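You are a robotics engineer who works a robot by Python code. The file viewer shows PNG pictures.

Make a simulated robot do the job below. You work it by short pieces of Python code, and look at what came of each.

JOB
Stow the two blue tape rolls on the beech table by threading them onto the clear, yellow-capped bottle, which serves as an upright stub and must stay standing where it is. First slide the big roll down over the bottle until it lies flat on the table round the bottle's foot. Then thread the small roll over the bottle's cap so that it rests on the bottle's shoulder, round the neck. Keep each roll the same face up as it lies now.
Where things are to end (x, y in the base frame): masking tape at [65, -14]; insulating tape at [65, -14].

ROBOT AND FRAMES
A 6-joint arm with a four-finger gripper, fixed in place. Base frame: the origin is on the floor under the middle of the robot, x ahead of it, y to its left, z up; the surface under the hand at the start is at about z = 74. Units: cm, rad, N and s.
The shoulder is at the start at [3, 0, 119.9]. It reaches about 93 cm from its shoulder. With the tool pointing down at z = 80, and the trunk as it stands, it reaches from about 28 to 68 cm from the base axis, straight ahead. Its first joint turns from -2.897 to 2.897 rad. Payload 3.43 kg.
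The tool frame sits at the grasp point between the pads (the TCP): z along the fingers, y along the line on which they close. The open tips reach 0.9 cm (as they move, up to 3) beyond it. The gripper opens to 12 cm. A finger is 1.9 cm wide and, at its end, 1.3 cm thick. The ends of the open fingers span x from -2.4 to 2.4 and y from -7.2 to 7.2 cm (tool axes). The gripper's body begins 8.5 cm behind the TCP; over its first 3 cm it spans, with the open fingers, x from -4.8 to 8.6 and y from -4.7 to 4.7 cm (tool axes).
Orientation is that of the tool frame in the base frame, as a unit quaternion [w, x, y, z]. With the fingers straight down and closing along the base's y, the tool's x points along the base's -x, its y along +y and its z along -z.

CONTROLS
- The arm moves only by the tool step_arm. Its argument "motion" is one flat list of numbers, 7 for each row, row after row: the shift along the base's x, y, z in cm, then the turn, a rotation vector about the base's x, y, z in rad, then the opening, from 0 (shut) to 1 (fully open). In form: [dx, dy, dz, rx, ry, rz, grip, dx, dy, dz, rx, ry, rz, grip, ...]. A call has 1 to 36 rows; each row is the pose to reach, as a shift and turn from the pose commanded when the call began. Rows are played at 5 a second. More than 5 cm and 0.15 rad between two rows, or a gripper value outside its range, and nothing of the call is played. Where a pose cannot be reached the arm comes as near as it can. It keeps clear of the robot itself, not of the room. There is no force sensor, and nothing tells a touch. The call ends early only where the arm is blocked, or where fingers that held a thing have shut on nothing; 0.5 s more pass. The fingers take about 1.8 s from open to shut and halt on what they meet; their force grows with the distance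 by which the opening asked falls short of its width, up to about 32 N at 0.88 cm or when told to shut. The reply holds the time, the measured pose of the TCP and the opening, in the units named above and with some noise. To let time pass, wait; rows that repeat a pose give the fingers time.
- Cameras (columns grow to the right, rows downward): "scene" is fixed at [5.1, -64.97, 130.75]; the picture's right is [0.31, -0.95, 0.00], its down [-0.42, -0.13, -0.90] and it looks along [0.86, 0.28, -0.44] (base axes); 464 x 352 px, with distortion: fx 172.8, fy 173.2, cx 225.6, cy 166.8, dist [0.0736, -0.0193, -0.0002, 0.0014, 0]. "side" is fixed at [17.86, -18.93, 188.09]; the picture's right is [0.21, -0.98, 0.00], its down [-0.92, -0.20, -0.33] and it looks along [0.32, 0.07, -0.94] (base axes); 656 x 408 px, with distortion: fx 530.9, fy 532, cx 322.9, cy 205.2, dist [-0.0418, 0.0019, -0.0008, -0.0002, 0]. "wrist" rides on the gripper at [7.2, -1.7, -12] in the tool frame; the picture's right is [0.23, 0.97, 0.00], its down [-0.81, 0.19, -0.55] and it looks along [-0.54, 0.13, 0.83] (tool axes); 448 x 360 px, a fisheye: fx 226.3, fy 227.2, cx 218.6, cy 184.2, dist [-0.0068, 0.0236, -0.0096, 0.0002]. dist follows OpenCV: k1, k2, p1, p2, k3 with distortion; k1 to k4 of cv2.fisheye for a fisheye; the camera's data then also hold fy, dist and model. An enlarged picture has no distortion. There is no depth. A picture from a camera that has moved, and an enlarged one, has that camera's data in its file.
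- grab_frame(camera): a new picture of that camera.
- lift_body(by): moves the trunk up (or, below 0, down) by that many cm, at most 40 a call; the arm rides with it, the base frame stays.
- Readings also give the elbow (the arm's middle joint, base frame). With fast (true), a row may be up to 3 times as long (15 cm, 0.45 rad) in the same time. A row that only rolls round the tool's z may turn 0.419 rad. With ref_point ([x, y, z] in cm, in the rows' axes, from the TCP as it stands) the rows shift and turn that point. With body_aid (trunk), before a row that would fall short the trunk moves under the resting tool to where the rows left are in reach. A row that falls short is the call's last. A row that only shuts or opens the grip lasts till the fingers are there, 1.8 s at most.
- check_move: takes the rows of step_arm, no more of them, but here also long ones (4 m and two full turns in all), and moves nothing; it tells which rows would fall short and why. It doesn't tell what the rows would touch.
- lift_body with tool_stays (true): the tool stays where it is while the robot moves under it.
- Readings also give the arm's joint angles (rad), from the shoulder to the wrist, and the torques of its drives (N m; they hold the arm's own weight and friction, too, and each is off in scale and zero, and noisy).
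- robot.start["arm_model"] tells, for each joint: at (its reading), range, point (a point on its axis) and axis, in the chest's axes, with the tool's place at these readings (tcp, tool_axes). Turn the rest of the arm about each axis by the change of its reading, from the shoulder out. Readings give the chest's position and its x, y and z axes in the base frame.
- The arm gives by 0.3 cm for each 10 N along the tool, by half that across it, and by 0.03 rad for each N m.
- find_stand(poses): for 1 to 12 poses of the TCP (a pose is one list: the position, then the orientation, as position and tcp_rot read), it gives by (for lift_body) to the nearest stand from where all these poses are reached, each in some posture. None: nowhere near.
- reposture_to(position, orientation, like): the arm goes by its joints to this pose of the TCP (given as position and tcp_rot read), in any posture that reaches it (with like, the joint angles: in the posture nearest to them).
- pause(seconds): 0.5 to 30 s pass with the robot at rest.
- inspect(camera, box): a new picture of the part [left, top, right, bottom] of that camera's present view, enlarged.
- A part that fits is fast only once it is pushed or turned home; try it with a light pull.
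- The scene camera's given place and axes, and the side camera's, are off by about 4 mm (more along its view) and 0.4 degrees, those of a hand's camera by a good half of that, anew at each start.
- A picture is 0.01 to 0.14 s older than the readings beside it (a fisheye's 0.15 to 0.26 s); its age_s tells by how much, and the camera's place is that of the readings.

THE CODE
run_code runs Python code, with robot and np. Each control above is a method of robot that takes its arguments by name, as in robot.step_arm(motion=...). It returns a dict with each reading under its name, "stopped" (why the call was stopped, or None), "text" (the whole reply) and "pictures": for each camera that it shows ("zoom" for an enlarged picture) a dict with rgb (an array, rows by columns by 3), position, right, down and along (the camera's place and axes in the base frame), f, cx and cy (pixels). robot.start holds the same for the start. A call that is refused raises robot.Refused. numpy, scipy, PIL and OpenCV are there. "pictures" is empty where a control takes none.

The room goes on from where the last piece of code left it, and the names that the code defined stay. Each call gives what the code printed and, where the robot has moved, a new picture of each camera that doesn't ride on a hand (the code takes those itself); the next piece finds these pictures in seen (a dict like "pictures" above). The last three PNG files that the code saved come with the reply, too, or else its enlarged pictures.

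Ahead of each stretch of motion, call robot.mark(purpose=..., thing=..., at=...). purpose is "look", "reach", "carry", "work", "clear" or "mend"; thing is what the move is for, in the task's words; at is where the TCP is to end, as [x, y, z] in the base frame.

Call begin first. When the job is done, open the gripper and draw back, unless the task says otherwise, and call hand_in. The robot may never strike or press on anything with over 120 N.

Request:
begin()

```text
The code runs in /workdir/runs/start0.
t: 0.0
position: [51.33, 21.49, 110.32]
tcp_rot: [0.0, 0.0, 1.0, -0.001]
opening: 11.96
joint angles: [-0.419, 0.581, 0.0, 1.485, 0.0, 1.075, 0.419]
joint torques: [0.47, -23.66, -0.3, -7.83, 0.45, 0.24, -0.09]
elbow: [23.77, 9.03, 147.47]
trunk travel left (down, up): [-11.0, 33.0]
chest position: [-0.06, -0.05, 119.78]
chest axes: [[1.0, -0.0002, 0.0], [0.0002, 1.0, 0.0], [0.0, 0.0, 1.0]]
at 0 s; pictures: scene, side
```

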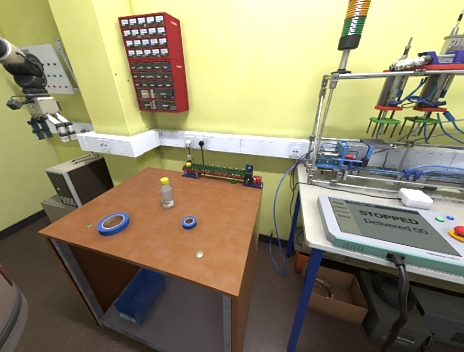

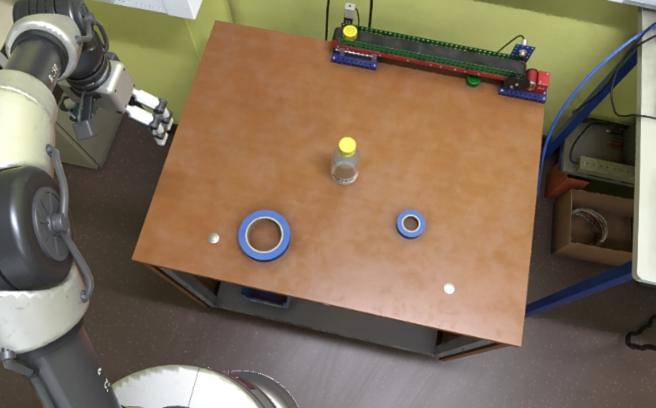

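```python
from PIL import Image
print(robot.start.keys())
print(robot.start['arm_model'])
for k,v in robot.start['pictures'].items():
    print(k,{a:b for a,b in v.items() if a!='rgb'})
Z={}
for name,cam,box in [('big','side',[225,200,305,275]),('bot','side',[305,125,385,195]),('small','side',[380,195,440,250])]:
    r=robot.inspect(camera=cam,box=box)
    p=r['pictures']['zoom']; Z[name]=p
    print(name,p['rgb'].shape,{a:b for a,b in p.items() if a!='rgb'})
    Image.fromarray(p['rgb']).save(name+'.png')
```

```text
dict_keys(['stopped', 'text', 't', 'position', 'tcp_rot', 'opening', 'joint angles', 'joint torques', 'elbow', 'trunk travel left (down, up)', 'chest position', 'chest axes', 'pictures', 'arm_model'])
{'at': [-0.41853, 0.58102, 0.0, 1.48615, 0.0, 1.07442, 0.4187], 'range': [[-2.86234, 2.86234], [-1.46608, 2.05949], [0.0, 0.0], [0.03491, 2.56563], [-2.86234, 2.86234], [-2.00713, 2.00713], [-3.00197, 3.00197]], 'point': [[3.0, 0.0, -16.37], [3.0, 0.0, 0.0], [8.32, 2.37, 8.87], [23.56, 9.15, 27.53], [33.56, 13.6, 25.81], [51.39, 21.53, 15.24], [51.39, 21.53, 8.24]], 'axis': [[0.0, 0.0, -1.0], [-0.4065, 0.9137, 0.0], [0.0, 0.0, 0.0], [-0.4065, 0.9137, 0.0], [0.8034, 0.3574, -0.4762], [-0.4065, 0.9136, -0.0001], [0.0001, -0.0001, -1.0]], 'slides': [False, False, False, False, False, False, False], 'tcp': [51.39, 21.53, -9.56], 'tool_axes': [[-1.0, 0.0001, -0.0001], [0.0001, 1.0, -0.0001], [0.0001, -0.0001, -1.0]]}
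scene {'position': array([  5.1 , -64.97, 130.75]), 'right': array([ 0.3062, -0.952 ,  0.    ]), 'down': array([-0.4174, -0.1343, -0.8987]), 'along': array([ 0.8556,  0.2752, -0.4385]), 'f': 172.8, 'cx': 225.6, 'cy': 166.8, 'fy': 173.2, 'dist': array([ 0.0736, -0.0193, -0.0002,  0.0014,  0.    ]), 'model': 'radial', 'age_s': 0.031}
wrist {'position': array([ 44.11,  19.77, 122.25]), 'right': array([-0.2305,  0.9731,  0.0022]), 'down': array([0.8107, 0.1907, 0.5536]), 'along': array([ 0.5383,  0.1294, -0.8328]), 'f': 226.3, 'cx': 218.6, 'cy': 184.2, 'fy': 227.2, 'dist': array([-0.0068,  0.0236, -0.0096,  0.0002]), 'model': 'fisheye', 'age_s': 0.2}
side {'position': array([ 17.86, -18.93, 188.09]), 'right': array([ 0.2129, -0.9771,  0.    ]), 'down': array([-0.9222, -0.2009, -0.3304]), 'along': array([ 0.3228,  0.0703, -0.9438]), 'f': 530.9, 'cx': 322.9, 'cy': 205.2, 'fy': 532.0, 'dist': array([-0.0418,  0.0019, -0.0008, -0.0002,  0.    ]), 'model': 'radial', 'age_s': 0.026}
big (412, 656, 3) {'position': array([ 17.86, -18.93, 188.09]), 'right': array([ 0.2129, -0.9771,  0.    ]), 'down': array([-0.9222, -0.2009, -0.3304]), 'along': array([ 0.3228,  0.0703, -0.9438]), 'f': 2910.9, 'cx': 646.0, 'cy': 28.4, 'age_s': 0.026}
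bot (412, 656, 3) {'position': array([ 17.86, -18.93, 188.09]), 'right': array([ 0.2129, -0.9771,  0.    ]), 'down': array([-0.9222, -0.2009, -0.3304]), 'along': array([ 0.3228,  0.0703, -0.9438]), 'f': 3123.6, 'cx': 197.7, 'cy': 471.2, 'age_s': 0.026}
small (412, 656, 3) {'position': array([ 17.86, -18.93, 188.09]), 'right': array([ 0.2129, -0.9771,  0.    ]), 'down': array([-0.9222, -0.2009, -0.3304]), 'along': array([ 0.3228,  0.0703, -0.9438]), 'f': 3969.8, 'cx': -324.6, 'cy': 76.4, 'age_s': 0.026}
at 0 s; pictures: big.png, bot.png, small.png
```

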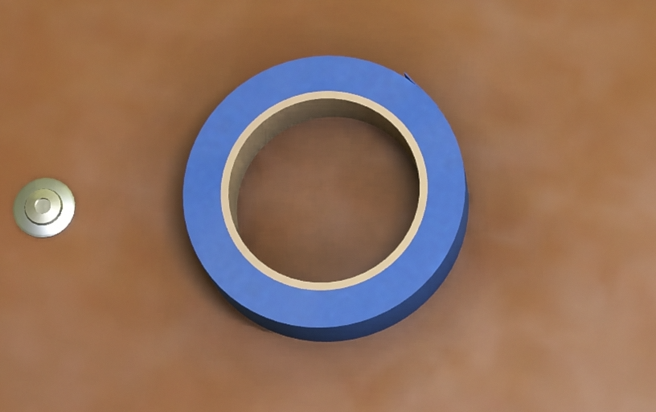

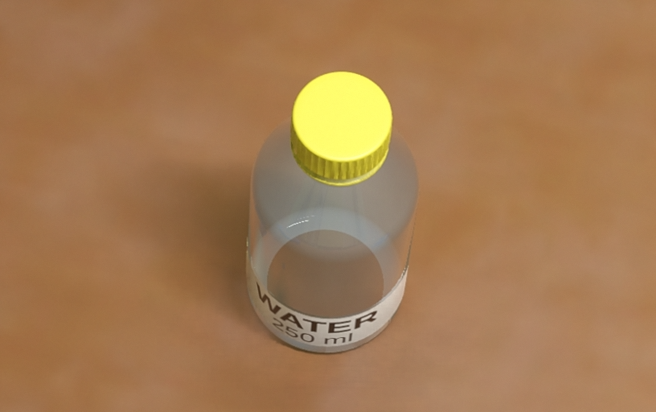

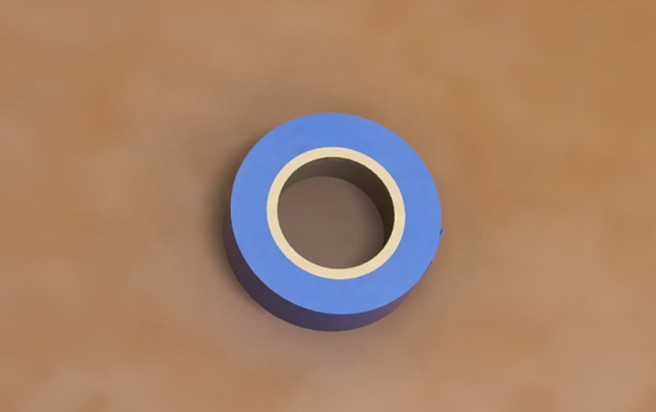

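```python
for name,cam,box in [('big2','scene',[90,205,138,243]),('bot2','scene',[147,170,187,215]),('small2','scene',[174,210,204,235])]:
    r=robot.inspect(camera=cam,box=box)
    p=r['pictures']['zoom']; Z[name]=p
    print(name,p['rgb'].shape,{a:b for a,b in p.items() if a!='rgb'})
    Image.fromarray(p['rgb']).resize((p['rgb'].shape[1]*2,p['rgb'].shape[0]*2),Image.LANCZOS).save(name+'.png')
```

```text
big2 (354, 464, 3) {'position': array([  5.1 , -64.97, 130.75]), 'right': array([ 0.3062, -0.952 ,  0.    ]), 'down': array([-0.4174, -0.1343, -0.8987]), 'along': array([ 0.8556,  0.2752, -0.4385]), 'f': 1645.1, 'cx': 1262.5, 'cy': -350.8, 'age_s': 0.031}
bot2 (354, 464, 3) {'position': array([  5.1 , -64.97, 130.75]), 'right': array([ 0.3062, -0.952 ,  0.    ]), 'down': array([-0.4174, -0.1343, -0.8987]), 'along': array([ 0.8556,  0.2752, -0.4385]), 'f': 1376.3, 'cx': 693.9, 'cy': -25.6, 'age_s': 0.031}
small2 (354, 464, 3) {'position': array([  5.1 , -64.97, 130.75]), 'right': array([ 0.3062, -0.952 ,  0.    ]), 'down': array([-0.4174, -0.1343, -0.8987]), 'along': array([ 0.8556,  0.2752, -0.4385]), 'f': 2489.0, 'cx': 754.4, 'cy': -614.7, 'age_s': 0.031}
at 0 s; pictures: big2.png, bot2.png, small2.png
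```

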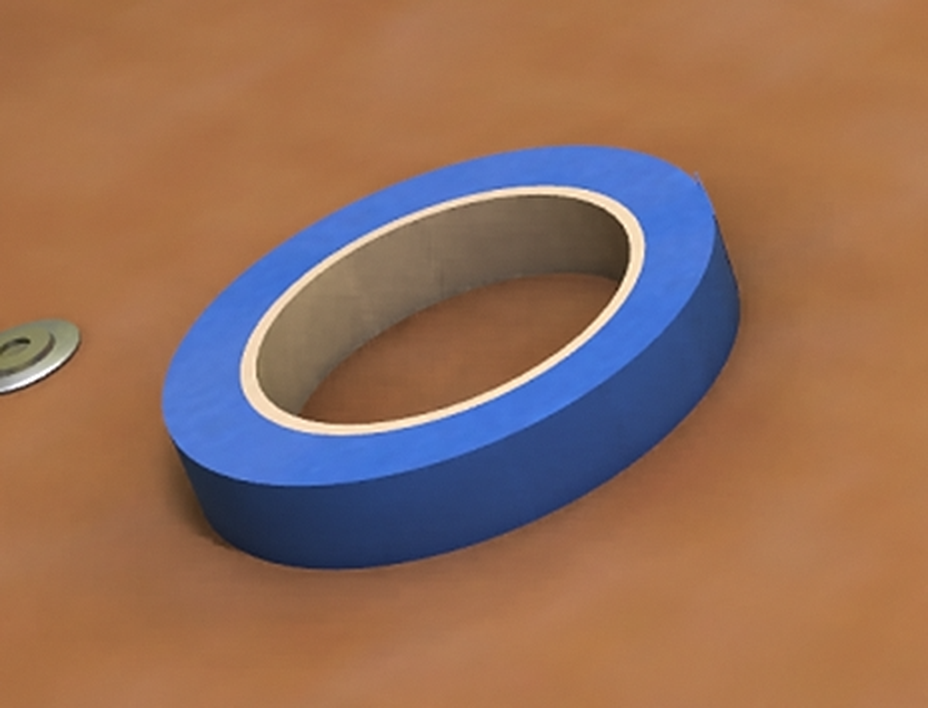

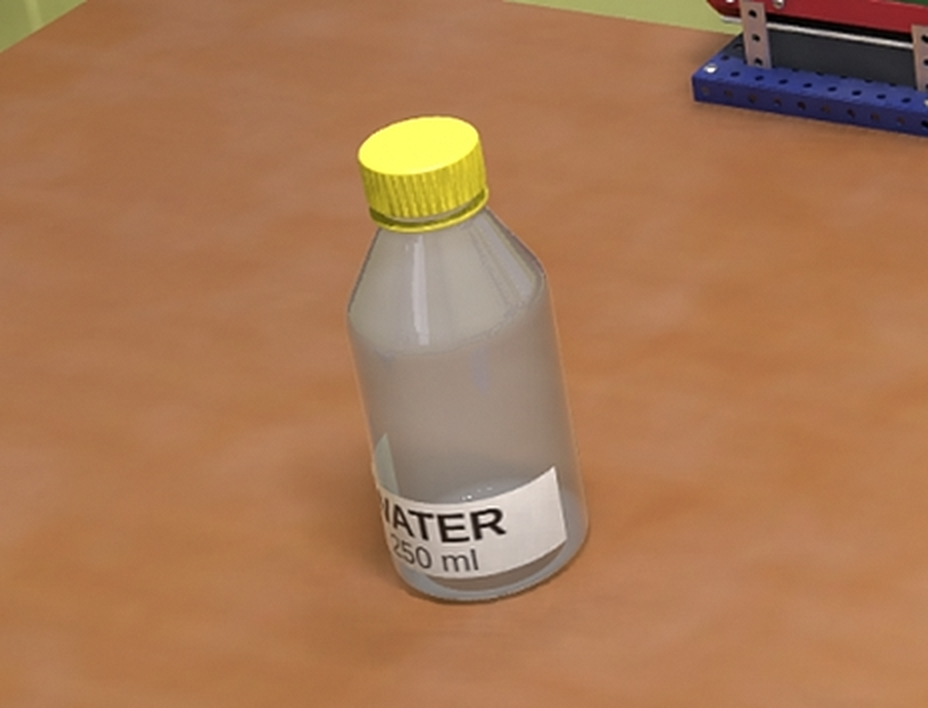

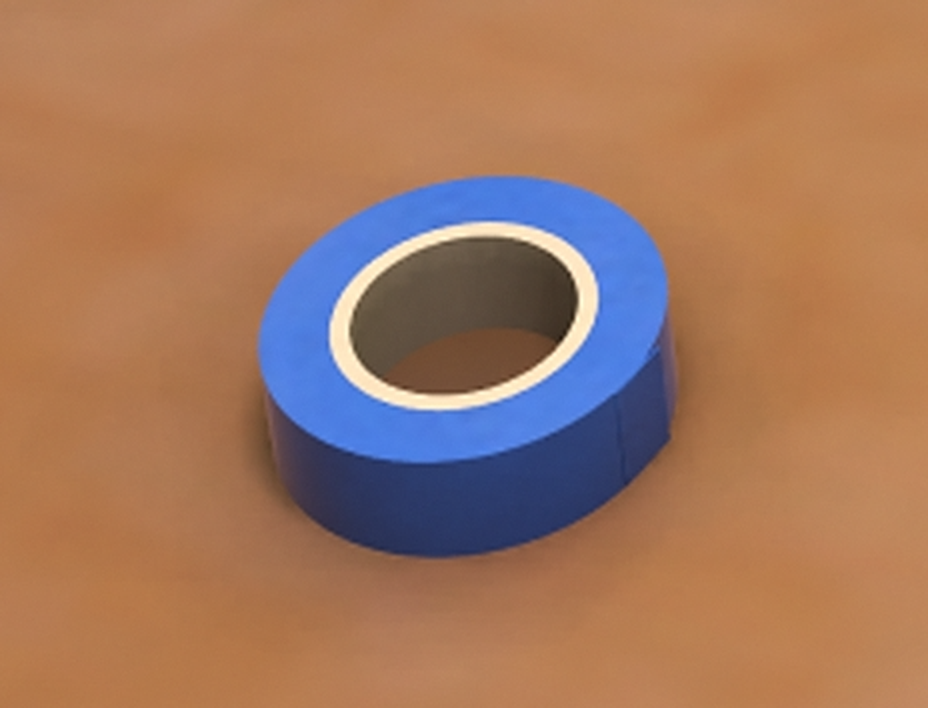

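```python
import cv2
from scipy.optimize import least_squares
from scipy import ndimage as ndi
from scipy.spatial.transform import Rotation as Rot
def ray(p,uv):
    uv=np.atleast_2d(np.array(uv,float))
    K=np.array([[p['f'],0,p['cx']],[0,p.get('fy',p['f']),p['cy']],[0,0,1]])
    if p.get('model')=='fisheye':
        n=cv2.fisheye.undistortPoints(uv[:,None,:],K,np.array(p['dist'],float))[:,0]
    elif 'dist' in p:
        n=cv2.undistortPoints(uv[:,None,:],K,np.array(p['dist'],float))[:,0]
    else:
        n=(uv-[p['cx'],p['cy']])/[K[0,0],K[1,1]]
    d=n[:,:1]*p['right']+n[:,1:]*p['down']+p['along']
    return d/np.linalg.norm(d,axis=1)[:,None]
def proj(p,X):
    X=np.atleast_2d(np.array(X,float))-p['position']
    c=np.c_[X@p['right'],X@p['down'],X@p['along']]
    K=np.array([[p['f'],0,p['cx']],[0,p.get('fy',p['f']),p['cy']],[0,0,1]])
    if p.get('model')=='fisheye':
        return cv2.fisheye.projectPoints(c[:,None,:],np.zeros(3),np.zeros(3),K,np.array(p['dist'],float))[0][:,0]
    return cv2.projectPoints(c[:,None,:],np.zeros(3),np.zeros(3),K,np.array(p.get('dist',np.zeros(5)),float))[0][:,0]
def onz(p,uv,z):
    d=ray(p,uv); return p['position']+d*((z-p['position'][2])/d[:,2])[:,None]
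def tri(obs):
    A=np.zeros((3,3));b=np.zeros(3)
    for p,uv in obs:
        d=ray(p,uv)[0];M=np.eye(3)-np.outer(d,d);A+=M;b+=M@p['position']
    X=np.linalg.solve(A,b)
    return X,[np.linalg.norm(np.cross(X-p['position'],ray(p,uv)[0])) for p,uv in obs]
def circ(P):
    A=np.c_[2*P[:,:2],np.ones(len(P))];s=np.linalg.lstsq(A,(P[:,:2]**2).sum(1),rcond=None)[0]
    r=np.sqrt(s[2]+s[0]**2+s[1]**2)
    f=least_squares(lambda q:np.linalg.norm(P[:,:2]-q[:2],axis=1)-q[2],[s[0],s[1],r],loss='soft_l1',f_scale=0.03)
    return f.x,np.std(f.fun)
def biggest(m):
    l,n=ndi.label(m); s=ndi.sum(m,l,range(1,n+1)); return l==(np.argmax(s)+1)
def conts(m,up=1):
    cs,h=cv2.findContours(m.astype(np.uint8),cv2.RETR_CCOMP,cv2.CHAIN_APPROX_NONE)
    cs=sorted(cs,key=lambda c:-cv2.contourArea(c))
    return [(c[:,0].astype(float)+0.5)/up-0.5 for c in cs]
def upimg(p,up=4): return cv2.resize(p['rgb'],None,fx=up,fy=up,interpolation=cv2.INTER_CUBIC).astype(int)
for n,pts in [('big',[(325,95),(325,70),(325,110),(325,200),(325,335)]),('small',[(335,152),(335,130),(335,165),(335,220)]),('big2',[(260,95),(260,80),(260,110),(260,170)]),('small2',[(240,114),(240,100),(240,130),(240,180)]),('bot',[(340,110),(340,170)]),('bot2',[(210,72),(212,97)])]:
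    print(n,[Z[n]['rgb'][v,u].tolist() for u,v in pts])
E={}
for n in ['big','small','big2','small2']:
    im=upimg(Z[n])
    m=(im[...,0]>175)&(im[...,1]>158)
    m=biggest(m)
    cs=conts(m,4)
    E[n]=cs[:2]
    print(n,[len(c) for c in cs[:3]])
for n in ['bot','bot2']:
    im=upimg(Z[n])
    m=(im[...,0]>235)&(im[...,1]>240)&(im[...,2]<160)
    m=biggest(ndi.binary_opening(m,iterations=8))
    E[n]=conts(m,4)[:1]
for n in ['big','small','bot']:
    for i in range(len(E[n])):
        for z in ([75.5,76,76.5,77] if n!='bot' else [86,87,88,89]):
            print(n,i,z,*[ (np.round(c,2),round(s,3)) for c,s in [circ(onz(Z[k],E[k][i],z)) for k in (n,n+'2')]])
```

```text
big [[219, 200, 165], [87, 123, 196], [91, 76, 60], [141, 104, 79], [36, 48, 77]]
small [[231, 212, 174], [94, 134, 215], [79, 67, 53], [123, 100, 87]]
big2 [[248, 223, 195], [79, 121, 212], [115, 96, 77], [146, 96, 64]]
small2 [[255, 233, 195], [73, 123, 223], [96, 81, 66], [113, 78, 54]]
bot [[255, 253, 109], [143, 127, 25]]
bot2 [[255, 255, 105], [188, 170, 38]]
big [2297, 2129]
small [1533, 1310]
big2 [1853, 1728]
small2 [1312, 1126]
big 0 75.5 (array([46.92,  0.66,  4.15]), np.float64(0.004)) (array([46.52, -0.22,  4.08]), np.float64(0.03))
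big 0 76 (array([46.8 ,  0.57,  4.13]), np.float64(0.004)) (array([46.15, -0.81,  4.04]), np.float64(0.03))
big 0 76.5 (array([46.67,  0.48,  4.11]), np.float64(0.004)) (array([45.77, -1.4 ,  4.01]), np.float64(0.029))
big 0 77 (array([46.54,  0.4 ,  4.09]), np.float64(0.004)) (array([45.4 , -1.98,  3.97]), np.float64(0.029))
big 1 75.5 (array([46.93,  0.66,  3.85]), np.float64(0.005)) (array([46.53, -0.23,  3.8 ]), np.float64(0.028))
big 1 76 (array([46.8 ,  0.57,  3.84]), np.float64(0.005)) (array([46.15, -0.82,  3.76]), np.float64(0.028))
big 1 76.5 (array([46.67,  0.49,  3.82]), np.float64(0.005)) (array([45.78, -1.4 ,  3.73]), np.float64(0.027))
big 1 77 (array([46.54,  0.4 ,  3.8 ]), np.float64(0.005)) (array([45.4 , -1.99,  3.69]), np.float64(0.027))
small 0 75.5 (array([ 56.36, -30.6 ,   2.05]), np.float64(0.003)) (array([ 56.11, -31.56,   2.03]), np.float64(0.012))
small 0 76 (array([ 56.19, -30.55,   2.04]), np.float64(0.003)) (array([ 55.65, -31.87,   2.01]), np.float64(0.012))
small 0 76.5 (array([ 56.02, -30.5 ,   2.03]), np.float64(0.003)) (array([ 55.19, -32.17,   1.99]), np.float64(0.012))
small 0 77 (array([ 55.85, -30.45,   2.02]), np.float64(0.003)) (array([ 54.73, -32.47,   1.97]), np.float64(0.012))
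small 1 75.5 (array([ 56.37, -30.61,   1.75]), np.float64(0.003)) (array([ 56.11, -31.57,   1.73]), np.float64(0.012))
small 1 76 (array([ 56.2 , -30.55,   1.74]), np.float64(0.003)) (array([ 55.65, -31.87,   1.71]), np.float64(0.012))
small 1 76.5 (array([ 56.03, -30.5 ,   1.73]), np.float64(0.003)) (array([ 55.19, -32.17,   1.7 ]), np.float64(0.012))
small 1 77 (array([ 55.85, -30.45,   1.73]), np.float64(0.003)) (array([ 54.73, -32.47,   1.68]), np.float64(0.012))
bot 0 86 (array([ 67.16, -13.52,   1.74]), np.float64(0.017)) (array([ 69.05, -11.44,   1.79]), np.float64(0.014))
bot 0 87 (array([ 66.67, -13.58,   1.72]), np.float64(0.017)) (array([ 67.62, -12.64,   1.75]), np.float64(0.013))
bot 0 88 (array([ 66.19, -13.63,   1.71]), np.float64(0.017)) (array([ 66.19, -13.83,   1.71]), np.float64(0.013))
bot 0 89 (array([ 65.71, -13.68,   1.69]), np.float64(0.017)) (array([ 64.76, -15.03,   1.67]), np.float64(0.013))
at 0 s; pictures: none, as the robot has not moved
```

```python
for name,cam,box in [('g1','side',[55,40,195,160]),('g2','scene',[0,70,100,155])]:
    r=robot.inspect(camera=cam,box=box)
    p=r['pictures']['zoom']; Z[name]=p
    print(name,p['rgb'].shape,{a:b for a,b in p.items() if a!='rgb'})
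    Image.fromarray(p['rgb']).resize((p['rgb'].shape[1]*2,p['rgb'].shape[0]*2),Image.LANCZOS).save(name+'.png')
r=robot.grab_frame(camera='wrist'); W0=r['pictures']['wrist']
Image.fromarray(W0['rgb']).resize((448*2,360*2),Image.LANCZOS).save('w0.png')
print(r['text'])
```

```text
g1 (412, 656, 3) {'position': array([ 17.86, -18.93, 188.09]), 'right': array([ 0.2129, -0.9771,  0.    ]), 'down': array([-0.9222, -0.2009, -0.3304]), 'along': array([ 0.3228,  0.0703, -0.9438]), 'f': 1792.6, 'cx': 1003.0, 'cy': 564.0, 'age_s': 0.026}
g2 (354, 464, 3) {'position': array([  5.1 , -64.97, 130.75]), 'right': array([ 0.3062, -0.952 ,  0.    ]), 'down': array([-0.4174, -0.1343, -0.8987]), 'along': array([ 0.8556,  0.2752, -0.4385]), 'f': 751.6, 'cx': 956.1, 'cy': 402.3, 'age_s': 0.031}
taken
at 0 s; pictures: g1.png, g2.png, w0.png
```

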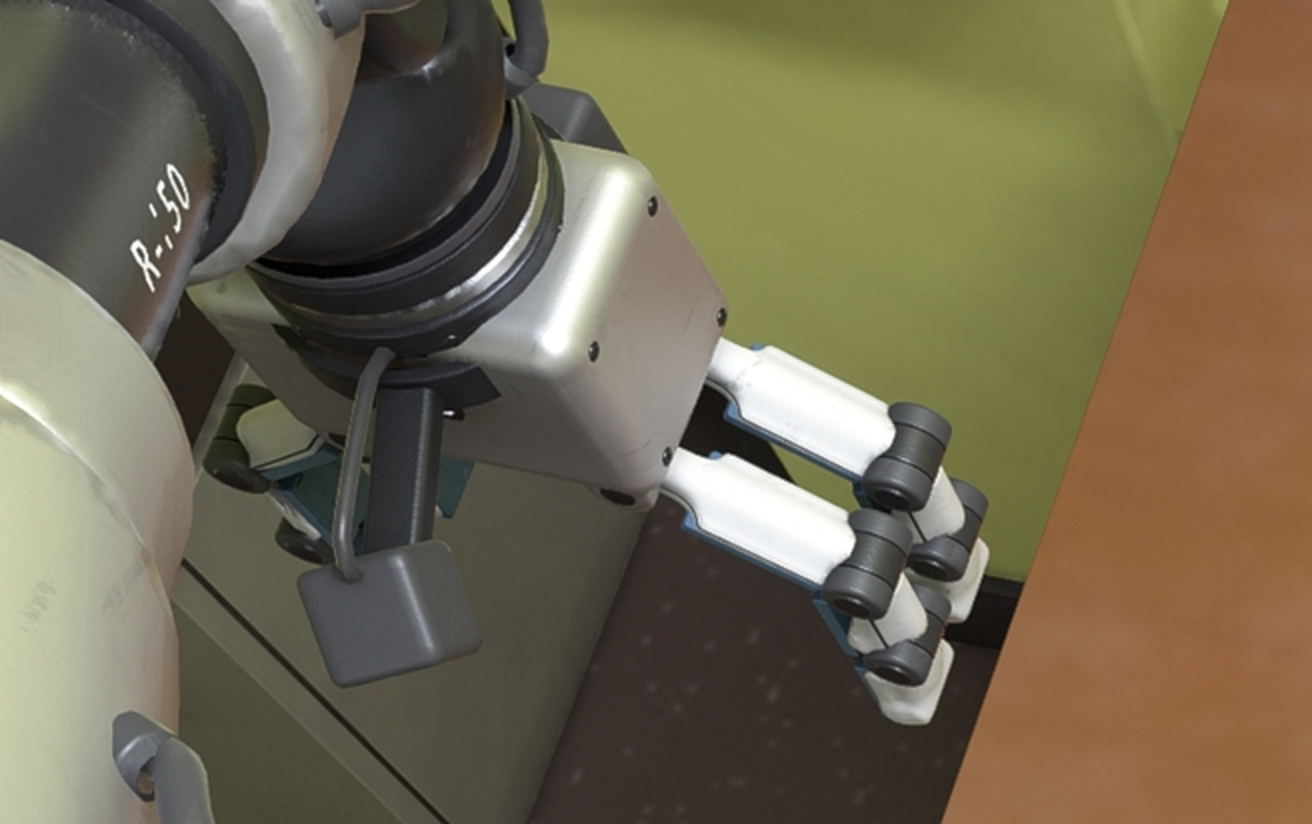

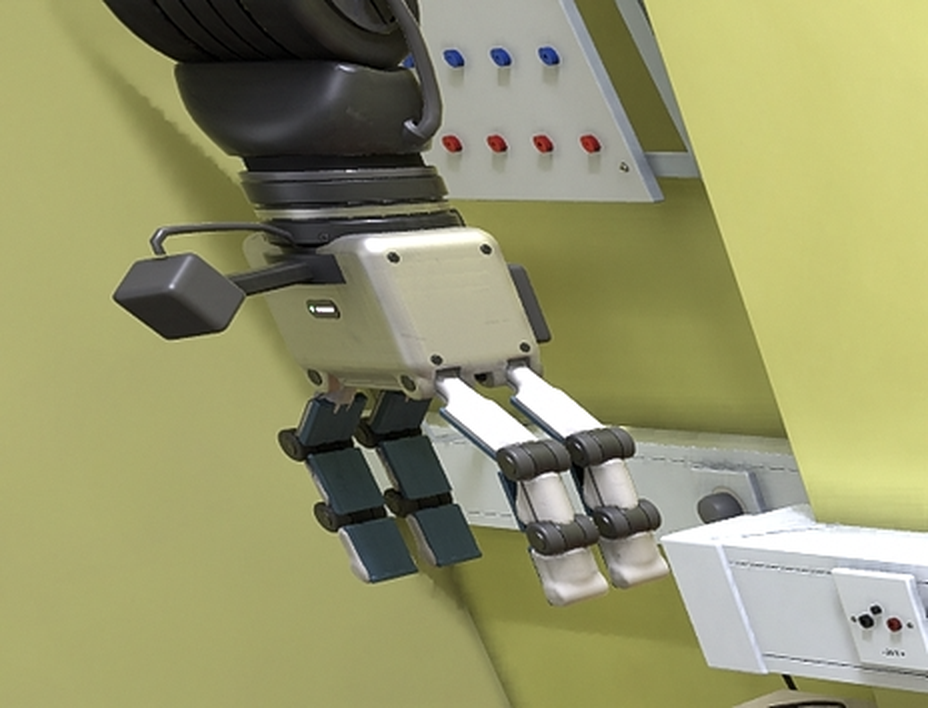

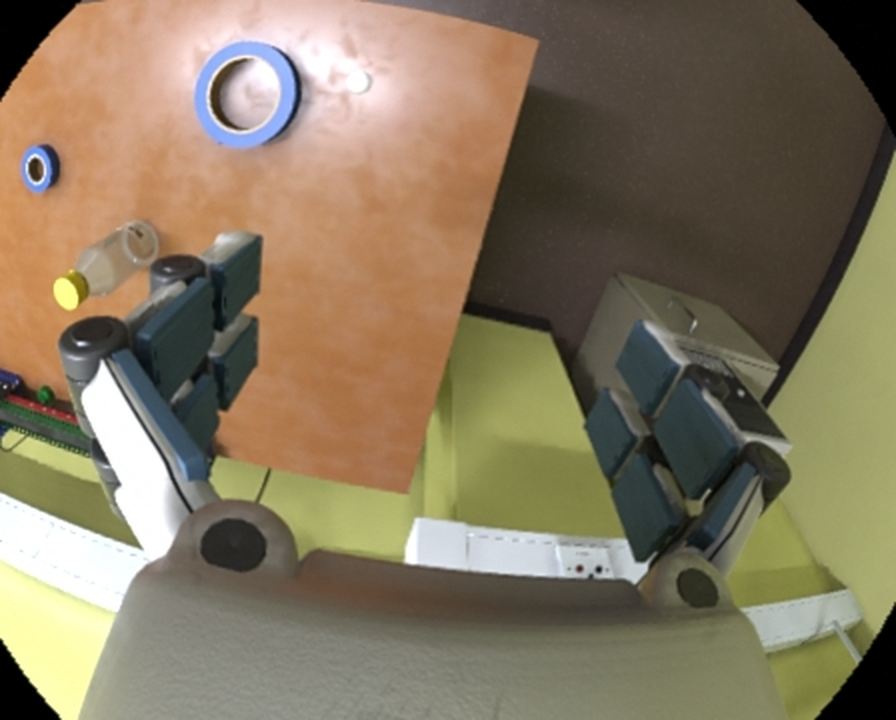

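```python
for name,cam,box in [('big3','wrist',[88,12,160,82]),('bot3','wrist',[20,102,90,162]),('small3','wrist',[2,66,40,102])]:
    r=robot.inspect(camera=cam,box=box)
    p=r['pictures']['zoom']; Z[name]=p
    print(name,p['rgb'].shape,{a:b for a,b in p.items() if a!='rgb'})
    Image.fromarray(p['rgb']).resize((p['rgb'].shape[1]*2,p['rgb'].shape[0]*2),Image.LANCZOS).save(name+'.png')
print(r.keys())
```

```text
big3 (448, 448, 3) {'position': array([ 44.11,  19.77, 122.25]), 'right': array([-0.2305,  0.9731,  0.0022]), 'down': array([0.8107, 0.1907, 0.5536]), 'along': array([ 0.5383,  0.1294, -0.8328]), 'f': 734.8, 'cx': 637.7, 'cy': 811.6, 'age_s': 0.2}
bot3 (448, 448, 3) {'position': array([ 44.11,  19.77, 122.25]), 'right': array([-0.2305,  0.9731,  0.0022]), 'down': array([0.8107, 0.1907, 0.5536]), 'along': array([ 0.5383,  0.1294, -0.8328]), 'f': 706.4, 'cx': 900.6, 'cy': 448.4, 'age_s': 0.2}
small3 (448, 448, 3) {'position': array([ 44.11,  19.77, 122.25]), 'right': array([-0.2305,  0.9731,  0.0022]), 'down': array([0.8107, 0.1907, 0.5536]), 'along': array([ 0.5383,  0.1294, -0.8328]), 'f': 777.7, 'cx': 1276.4, 'cy': 760.5, 'age_s': 0.2}
dict_keys(['stopped', 'text', '3.44 times; it has an f, cx and cy of its own', 'pictures'])
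at 0 s; pictures: big3.png, bot3.png, small3.png
```

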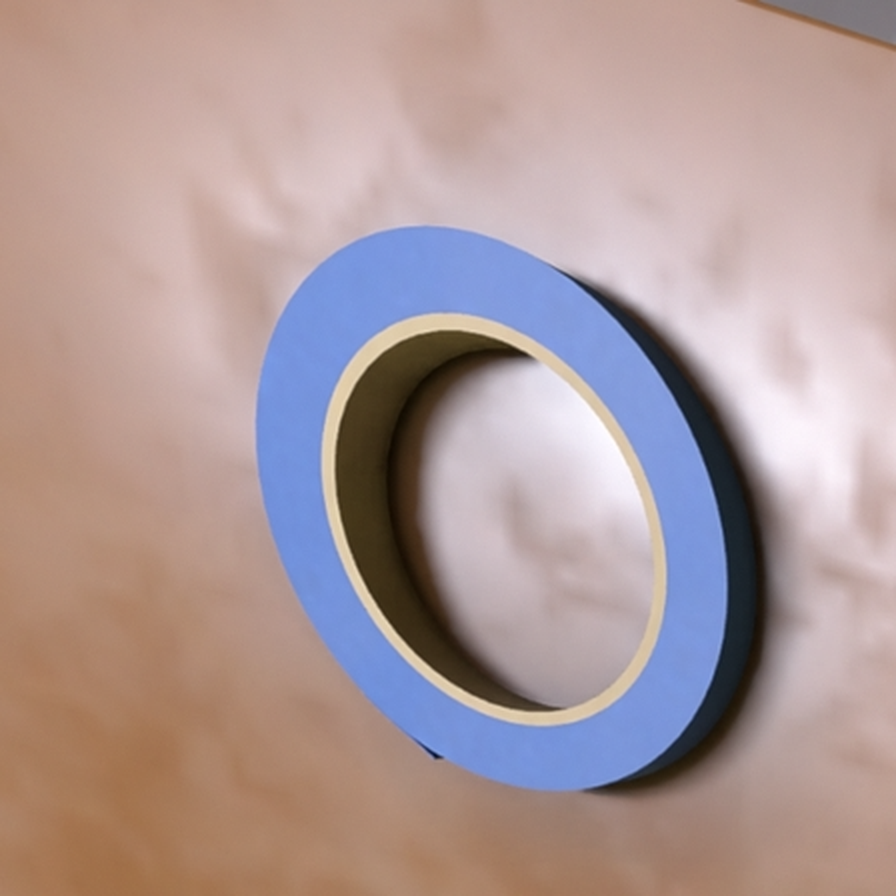

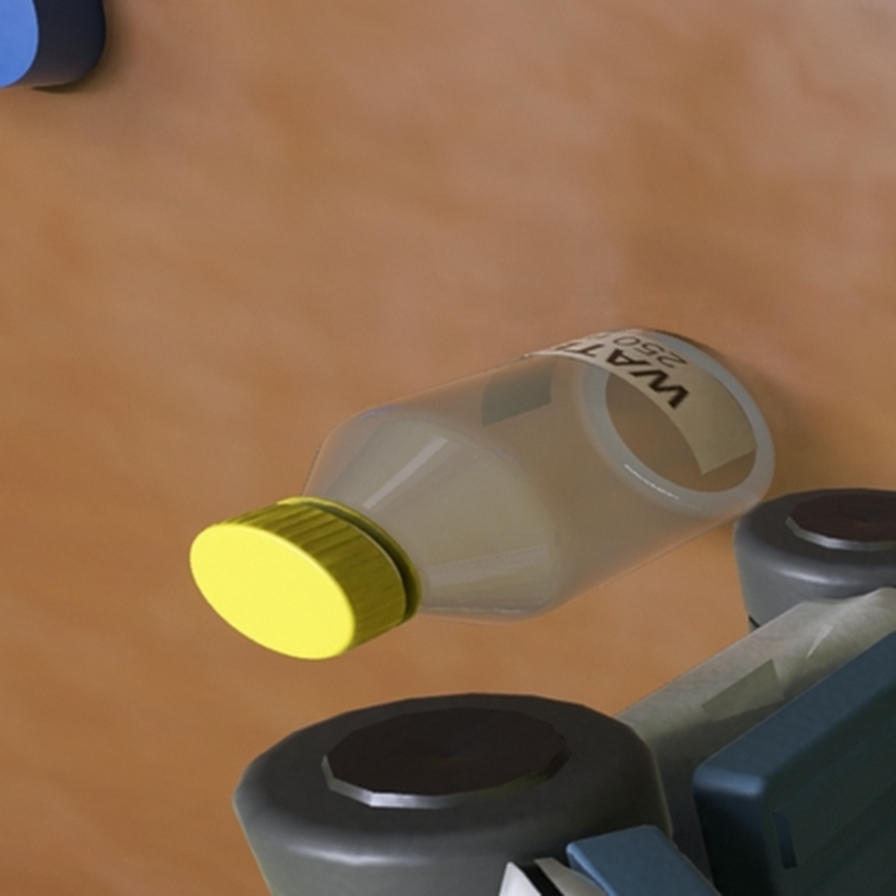

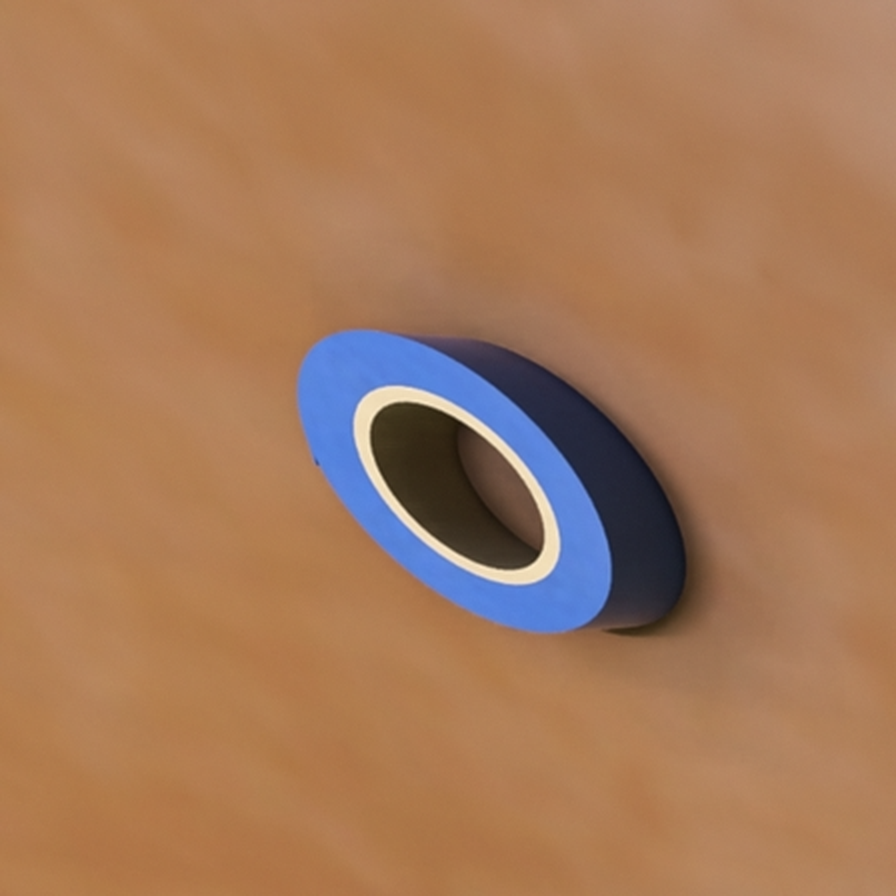

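```python
def ring(c,r,n=120,a0=0,a1=2*np.pi,R=None):
    a=np.linspace(a0,a1,n,endpoint=False)
    P=np.c_[r*np.cos(a),r*np.sin(a),0*a]
    if R is not None: P=P@R.T
    return P+np.array(c,float)
def snap(p,c,r,w=4,n=120,a0=0,a1=2*np.pi,R=None,ming=6,chan=None,sign=0):
    uv=proj(p,ring(c,r,n,a0,a1,R)); uv2=proj(p,ring(c,r,n,a0+1e-3,a1+1e-3,R)); uo=proj(p,ring(c,r*1.01,n,a0,a1,R))
    t=uv2-uv; t/=np.linalg.norm(t,axis=1)[:,None]; nn=np.c_[t[:,1],-t[:,0]]
    nn*=np.sign(((uo-uv)*nn).sum(1))[:,None]
    im=p['rgb'].astype(float); s=np.arange(-w,w+.01,0.1); out=[]
    im=ndi.gaussian_filter(im,(0.6,0.6,0))
    H,Wd=im.shape[:2]
    for q,m,tt in zip(uv,nn,t):
        if not(w+2<q[0]<Wd-w-2 and w+2<q[1]<H-w-2): continue
        pr=0
        for o in (-1,0,1):
            L=q+s[:,None]*m+o*tt
            pr=pr+np.stack([ndi.map_coordinates(im[...,k],[L[:,1],L[:,0]],order=1) for k in range(3)],1)/3
        g=ndi.gaussian_filter1d(pr,5,axis=0,order=1,mode='nearest')*10
        g=np.linalg.norm(g,axis=1) if chan is None else g@np.array(chan,float)
        i=np.argmax(g)
        if g[i]>ming and 2<i<len(s)-3: out.append(q+s[i]*m)
    return np.array(out)
def fitz(p,c,r,z,w=6,**k):
    c=np.array([c[0],c[1],z])
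    for ww in (w,3,2):
        e=snap(p,c,r,ww,**k); q,s=circ(onz(p,e,z)); c=np.array([q[0],q[1],z]); r=q[2]
    d=np.abs(np.linalg.norm(onz(p,e,z)[:,:2]-q[:2],axis=1)-r)
    return e[d<max(3*np.median(d)*1.5,0.01)],q,s
def init(p,pts,z): return circ(onz(p,(np.array(pts)+0.5)/2-0.5,z))[0]
I={}
I['big3']=init(Z['big3'],[(440,313),(321,470),(545,726),(666,570)],76.4)
I['small3']=init(Z['small3'],[(400,385),(353,425),(520,584),(560,540)],76)
I['bot3']=init(Z['bot3'],[(190,558),(235,522),(355,620),(315,659)],89)
for n,z in [('big',76.4),('small',76),('bot',89)]:
    for k in (n,n+'2'): I[k]=circ(onz(Z[k],E[k][0],z))[0]
OB=[]
for n,z,ro,ri in [('big',76.4,5.65,3.82),('small',76,3.1,1.74)]:
    for k,cam in ((n,'side'),(n+'2','scene'),(n+'3','wrist')):
        e,q,s=fitz(Z[k],I[k],I[k][2],z,w=3,chan=[-1,-.5,.3]); OB.append((n,'core',cam,Z[k],e)); print(k,'core',q.round(3),round(s,3),len(e))
        e,q2,s=fitz(Z[k],q,q[2]-0.3,z,w=3,chan=[.6,.6,.5]); OB.append((n,'in',cam,Z[k],e)); print(k,'in',q2.round(3),round(s,3),len(e))
        e,q2,s=fitz(Z[k],q,ro*q[2]/(ri+.3),z,w=7); OB.append((n,'out',cam,Z[k],e)); print(k,'out',q2.round(3),round(s,3),len(e))
for k,cam in (('bot','side'),('bot2','scene'),('bot3','wrist')):
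    e,q,s=fitz(Z[k],I[k],I[k][2],89,w=3,chan=[-.6,-.8,0]); OB.append(('bot','top',cam,Z[k],e)); print(k,q.round(3),round(s,3),len(e))
```

```text
big core [46.693  0.504  4.128] 0.003 120
big in [46.692  0.506  3.812] 0.004 119
big out [46.695  0.505  5.632] 0.008 114
big2 core [45.852 -1.279  4.039] 0.025 120
big2 in [45.853 -1.277  3.734] 0.025 120
big2 out [45.853 -1.282  5.507] 0.035 120
big3 core [46.253  0.317  4.139] 0.003 120
big3 in [46.25   0.325  3.828] 0.004 91
big3 out [46.254  0.324  5.647] 0.009 110
small core [ 56.195 -30.551   2.046] 0.002 120
small in [ 56.194 -30.55    1.733] 0.002 120
small out [ 56.195 -30.553   3.115] 0.006 111
small2 core [ 55.651 -31.866   2.018] 0.011 120
small2 in [ 55.649 -31.865   1.708] 0.011 120
small2 out [ 55.648 -31.871   3.069] 0.017 120
small3 core [ 56.019 -30.493   2.042] 0.003 120
small3 in [ 56.019 -30.493   1.723] 0.003 120
small3 out [ 56.02  -30.494   3.107] 0.007 118
bot [ 65.696 -13.677   1.735] 0.007 117
bot2 [ 64.772 -15.015   1.731] 0.014 120
bot3 [ 65.467 -13.845   1.74 ] 0.009 120
at 0 s; pictures: none, as the robot has not moved
```

```python
def corr(p,d):
    q=dict(p); B=np.c_[p['right'],p['down'],p['along']]
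    U,_,Vt=np.linalg.svd(B); B=U@Vt
    B2=B@Rot.from_rotvec(d[3:6]).as_matrix()
    q['position']=p['position']+B@d[:3]; q['right'],q['down'],q['along']=B2.T
    return q
def unpack(x):
    cams={'side':x[0:6],'scene':x[6:12],'wrist':x[12:18]}
    o={'big':x[18:21],'small':x[21:24],'bot':x[24:27]}
    r={('big','core'):x[27],('big','in'):x[28],('big','out'):x[29],('small','core'):x[30],('small','in'):x[31],('small','out'):x[32],('bot','top'):x[33]}
    return cams,o,r
def res(x):
    cams,o,r=unpack(x); out=[]
    for n,k,cam,p,e in OB:
        P=onz(corr(p,cams[cam]),e,o[n][2])
        out.append((np.linalg.norm(P[:,:2]-o[n][:2],axis=1)-r[n,k])/(0.03 if n!='bot' else 0.08))
    for cam,sp,sr in (('side',.4,.007),('scene',.4,.007),('wrist',.25,.005)):
        out.append(cams[cam]/np.array([sp,sp,sp*1.7,sr,sr,sr]))
    return np.concatenate(out)
x0=np.r_[np.zeros(18),46.4,.4,76.4,56.1,-30.5,76,65.5,-13.8,89,4.13,3.82,5.64,2.04,1.73,3.11,1.73]
f=least_squares(res,x0); cams,O,RR=unpack(f.x)
np.set_printoptions(precision=3,suppress=True,linewidth=150)
print(cams,O,RR,f.cost)
print(np.sqrt(np.diag(np.linalg.inv(f.jac.T@f.jac)))[18:])
def overlay(p,rings,name,s=2,pts=None):
    im=cv2.resize(p['rgb'],None,fx=s,fy=s,interpolation=cv2.INTER_CUBIC).copy()
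    for P in rings:
        for u,v in (proj(p,P)+.5)*s-.5:
            if abs(u)<1e4 and abs(v)<1e4: cv2.circle(im,(int(round(u)),int(round(v))),1,(255,0,0),-1)
    Image.fromarray(im).save(name)
# heights
for n in ('big','small'):
  for k,cam in ((n,'side'),(n+'2','scene'),(n+'3','wrist')):
    p=corr(Z[k],cams[cam]); d=p['position']-O[n]; a=np.arctan2(d[1],d[0])
    h=2.4 if n=='big' else 1.9
    for it in range(2):
        e=snap(p,O[n]-[0,0,h],RR[n,'out'],w=5,n=40,a0=a-.8,a1=a+.8,chan=[1,0,-1],ming=2)
        h=least_squares(lambda q:np.linalg.norm(onz(p,e,O[n][2]-q[0])[:,:2]-O[n][:2],axis=1)-RR[n,'out'],[h],loss='soft_l1',f_scale=.02).x[0]
    print(k,h,O[n][2]-h)
b=O['bot']
prof=[(0,1.72),(1.6,1.72),(2.1,1.8),(5.0,3.0),(b[2]-74.3,3.0)]
for k,cam in (('bot','side'),('bot2','scene'),('bot3','wrist')):
    overlay(corr(Z[k],cams[cam]),[ring(b-[0,0,h],r,60) for h,r in prof],'o_'+k+'.png')
```

```text
{'side': array([ 0.175, -0.176, -0.16 , -0.004, -0.001, -0.007]), 'scene': array([-0.385,  0.166, -0.064,  0.008, -0.004,  0.009]), 'wrist': array([-0.077, -0.001, -0.041,  0.   , -0.002, -0.001])} {'big': array([46.244,  0.262, 76.788]), 'small': array([ 56.011, -30.665,  76.174]), 'bot': array([ 65.29 , -13.727,  89.4  ])} {('big', 'core'): np.float64(4.112761860440723), ('big', 'in'): np.float64(3.8006985093363754), ('big', 'out'): np.float64(5.609164644068373), ('small', 'core'): np.float64(2.043297984173433), ('small', 'in'): np.float64(1.7284711826557637), ('small', 'out'): np.float64(3.1090298681078634), ('bot', 'top'): np.float64(1.7405151517180384)} 45.85918155121691
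[0.251 0.205 0.4   0.276 0.254 0.404 0.29  0.23  0.354 0.021 0.02  0.029 0.011 0.009 0.016 0.01 ]
big 2.4705022439983675 74.31717981522367
big2 2.4884502286285453 74.29923183059348
big3 2.498946390462665 74.28873566875937
small 1.894847629784275 74.27927057790065
small2 1.8914794004100752 74.28263880727485
small3 1.888251009425321 74.28586719825961
at 0 s; pictures: o_bot.png, o_bot2.png, o_bot3.png
```

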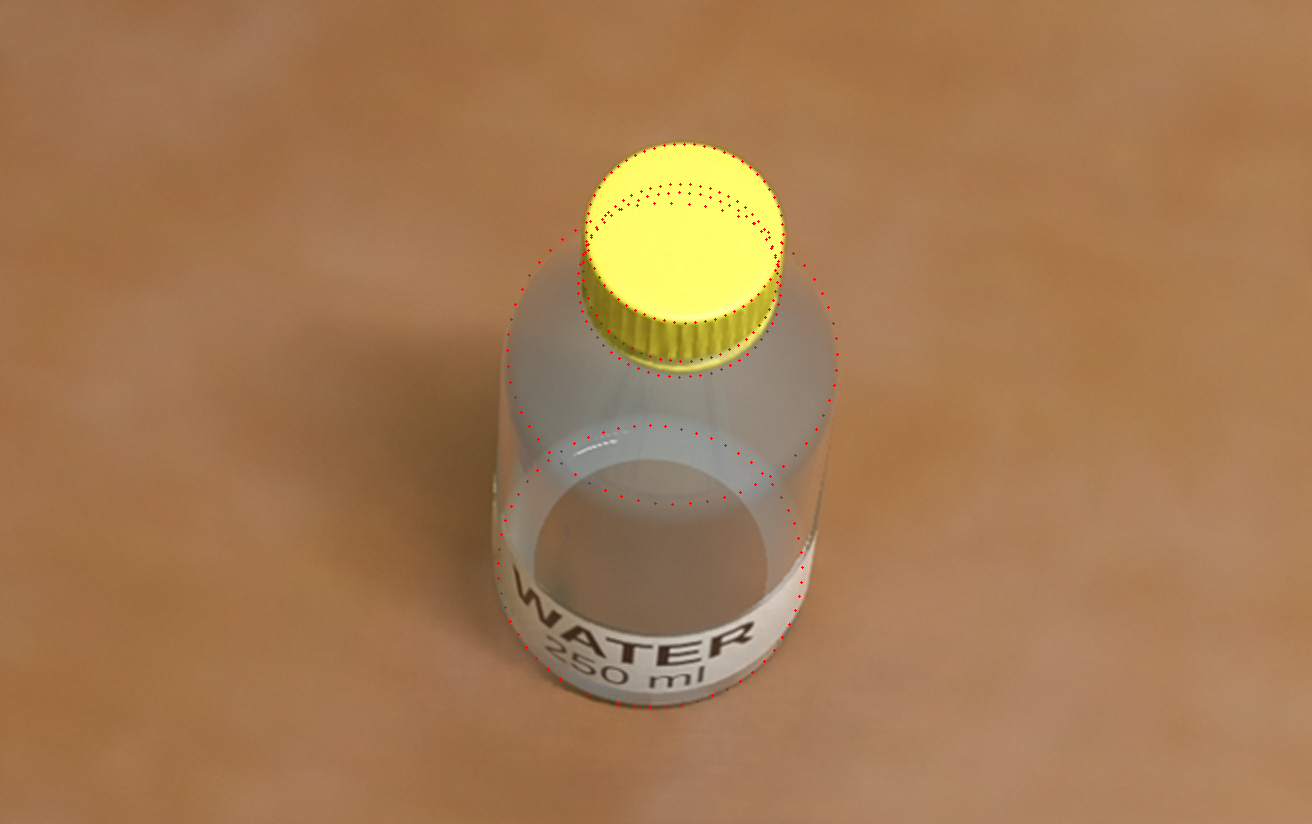

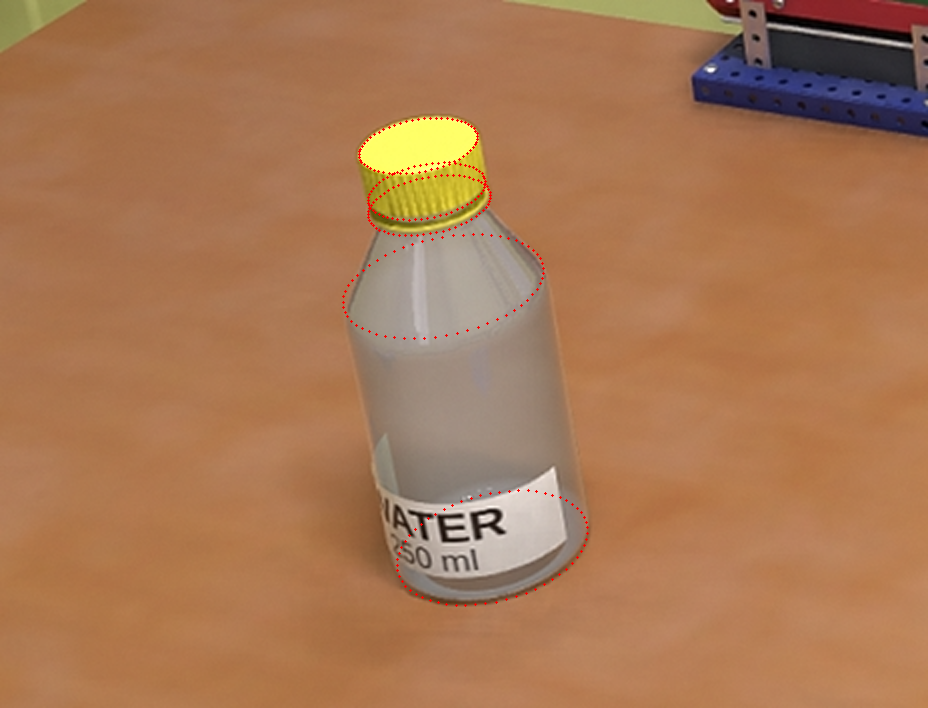

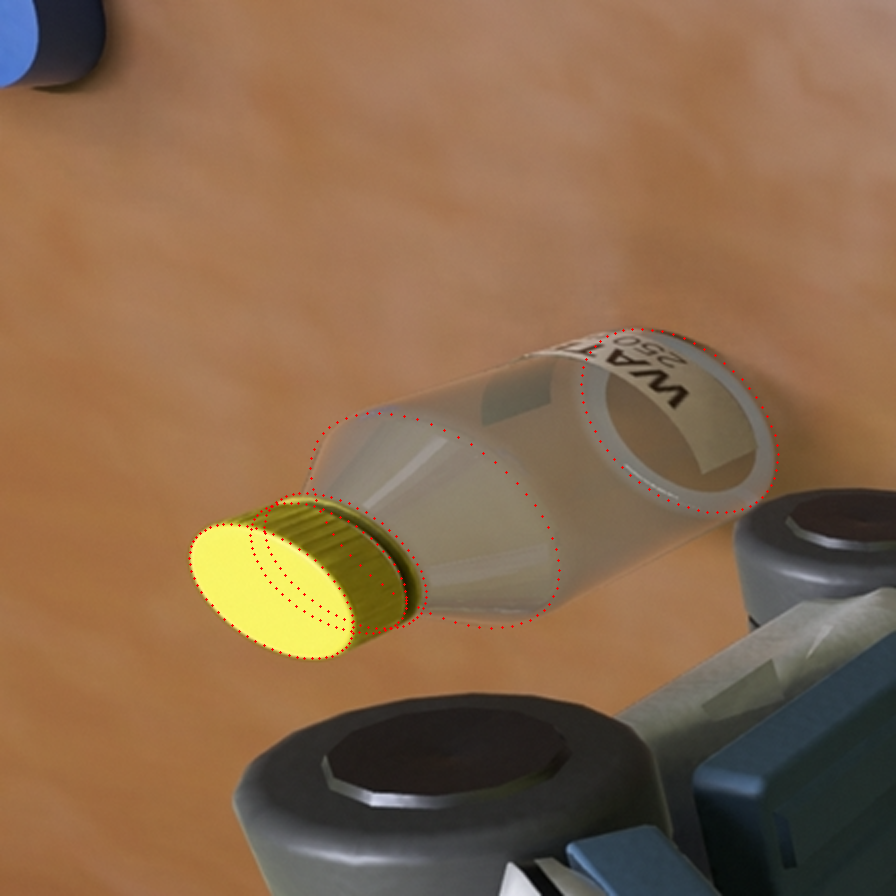

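```python
def Rq(q): return Rot.from_quat([q[1],q[2],q[3],q[0]]).as_matrix()
def qR(R):
    q=Rot.from_matrix(R).as_quat(); return [q[3],q[0],q[1],q[2]]
P0=np.array(robot.start['position']);R0=Rq(robot.start['tcp_rot'])
print(robot.start['position'],robot.start['tcp_rot'])
g1=corr(Z['g1'],cams['side']);g2=corr(Z['g2'],cams['scene']);w0=corr(W0,cams['wrist'])
h=lambda uv:(np.array(uv)+.5)/2-.5
for nm,a,b in [('s1',(652,206),(486,249)),('s2',(721,317),(525,347)),('s3',(593,351),(393,258)),('s4',(667,456),(437,360)),('knuckle1',(846,603),(505,462)),('knuckle2',(888,673),(532,540)),('tip outer near',(922,722),(562,603)),('cam',(390,612),(178,296))]:
    X,e=tri([(g1,h(a)),(g2,h(b))]); print(nm,R0.T@(X-P0),np.round(e,2))
for nm,a,b in [('hinge-y',(233,544),(407,383)),('hinge+y',(697,587),(315,377)),('knuckle1',(95,331),(505,462)),('knuckle2',(177,264),(532,540)),('pad+y tip near',(640,321),(371,583)),('pad+y tip near in',(616,364),(417,572)),('pad+y tip far in',(604,388),(440,567)),('pad+y tip far',(585,423),(482,556)),('pad+y top near',(681,369),(349,530))]:
    X,e=tri([(w0,h(a)),(g2,h(b))]); print(nm,R0.T@(X-P0),np.round(e,2))
def boxpts(x0,x1,y0,y1,z0,z1,n=25):
    L=[];t=np.linspace(0,1,n)
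    for y in (y0,y1):
        for z in (z0,z1): L.append(np.c_[x0+(x1-x0)*t,y+0*t,z+0*t])
    for x in (x0,x1):
        for z in (z0,z1): L.append(np.c_[x+0*t,y0+(y1-y0)*t,z+0*t])
        for y in (y0,y1): L.append(np.c_[x+0*t,y+0*t,z0+(z1-z0)*t])
    return np.vstack(L)
M=[boxpts(-3.3,3.3,-4.7,4.7,-15.5,-8.5),boxpts(-4.8,-3.3,-2,2,-13.5,-9.5)]
overlay(g1,[m@R0.T+P0 for m in M],'a.png');overlay(g2,[m@R0.T+P0 for m in M],'b.png')
```

```text
[51.33, 21.49, 110.32] [0.0, 0.0, 1.0, -0.001]
s1 [ -1.532  -4.277 -14.474] [0.04 0.04]
s2 [ -1.531  -4.275 -10.269] [0.03 0.03]
s3 [  1.959  -4.242 -14.432] [0.05 0.05]
s4 [  1.953  -4.265 -10.235] [0.04 0.04]
knuckle1 [ 2.673 -7.212 -6.117] [0.02 0.02]
knuckle2 [ 2.761 -7.118 -2.663] [0.08 0.08]
tip outer near [ 2.577 -6.997  0.346] [0.05 0.05]
cam [  8.113  -1.832 -13.563] [0.09 0.09]
hinge-y [ 2.776 -3.09  -9.347] [0.01 0.01]
hinge+y [ 2.798  2.997 -9.354] [0.01 0.01]
knuckle1 [ 2.738 -7.211 -6.081] [0.05 0.05]
knuckle2 [ 2.798 -7.14  -2.695] [0.06 0.06]
pad+y tip near [2.602 6.207 0.488] [0.05 0.05]
pad+y tip near in [0.813 6.052 0.456] [0.01 0.01]
pad+y tip far in [-0.21   6.077  0.48 ] [0.04 0.04]
pad+y tip far [-1.959  6.022  0.453] [0.05 0.05]
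pad+y top near [ 2.38  6.66 -2.  ] [0.04 0.04]
at 0 s; pictures: a.png, b.png
```

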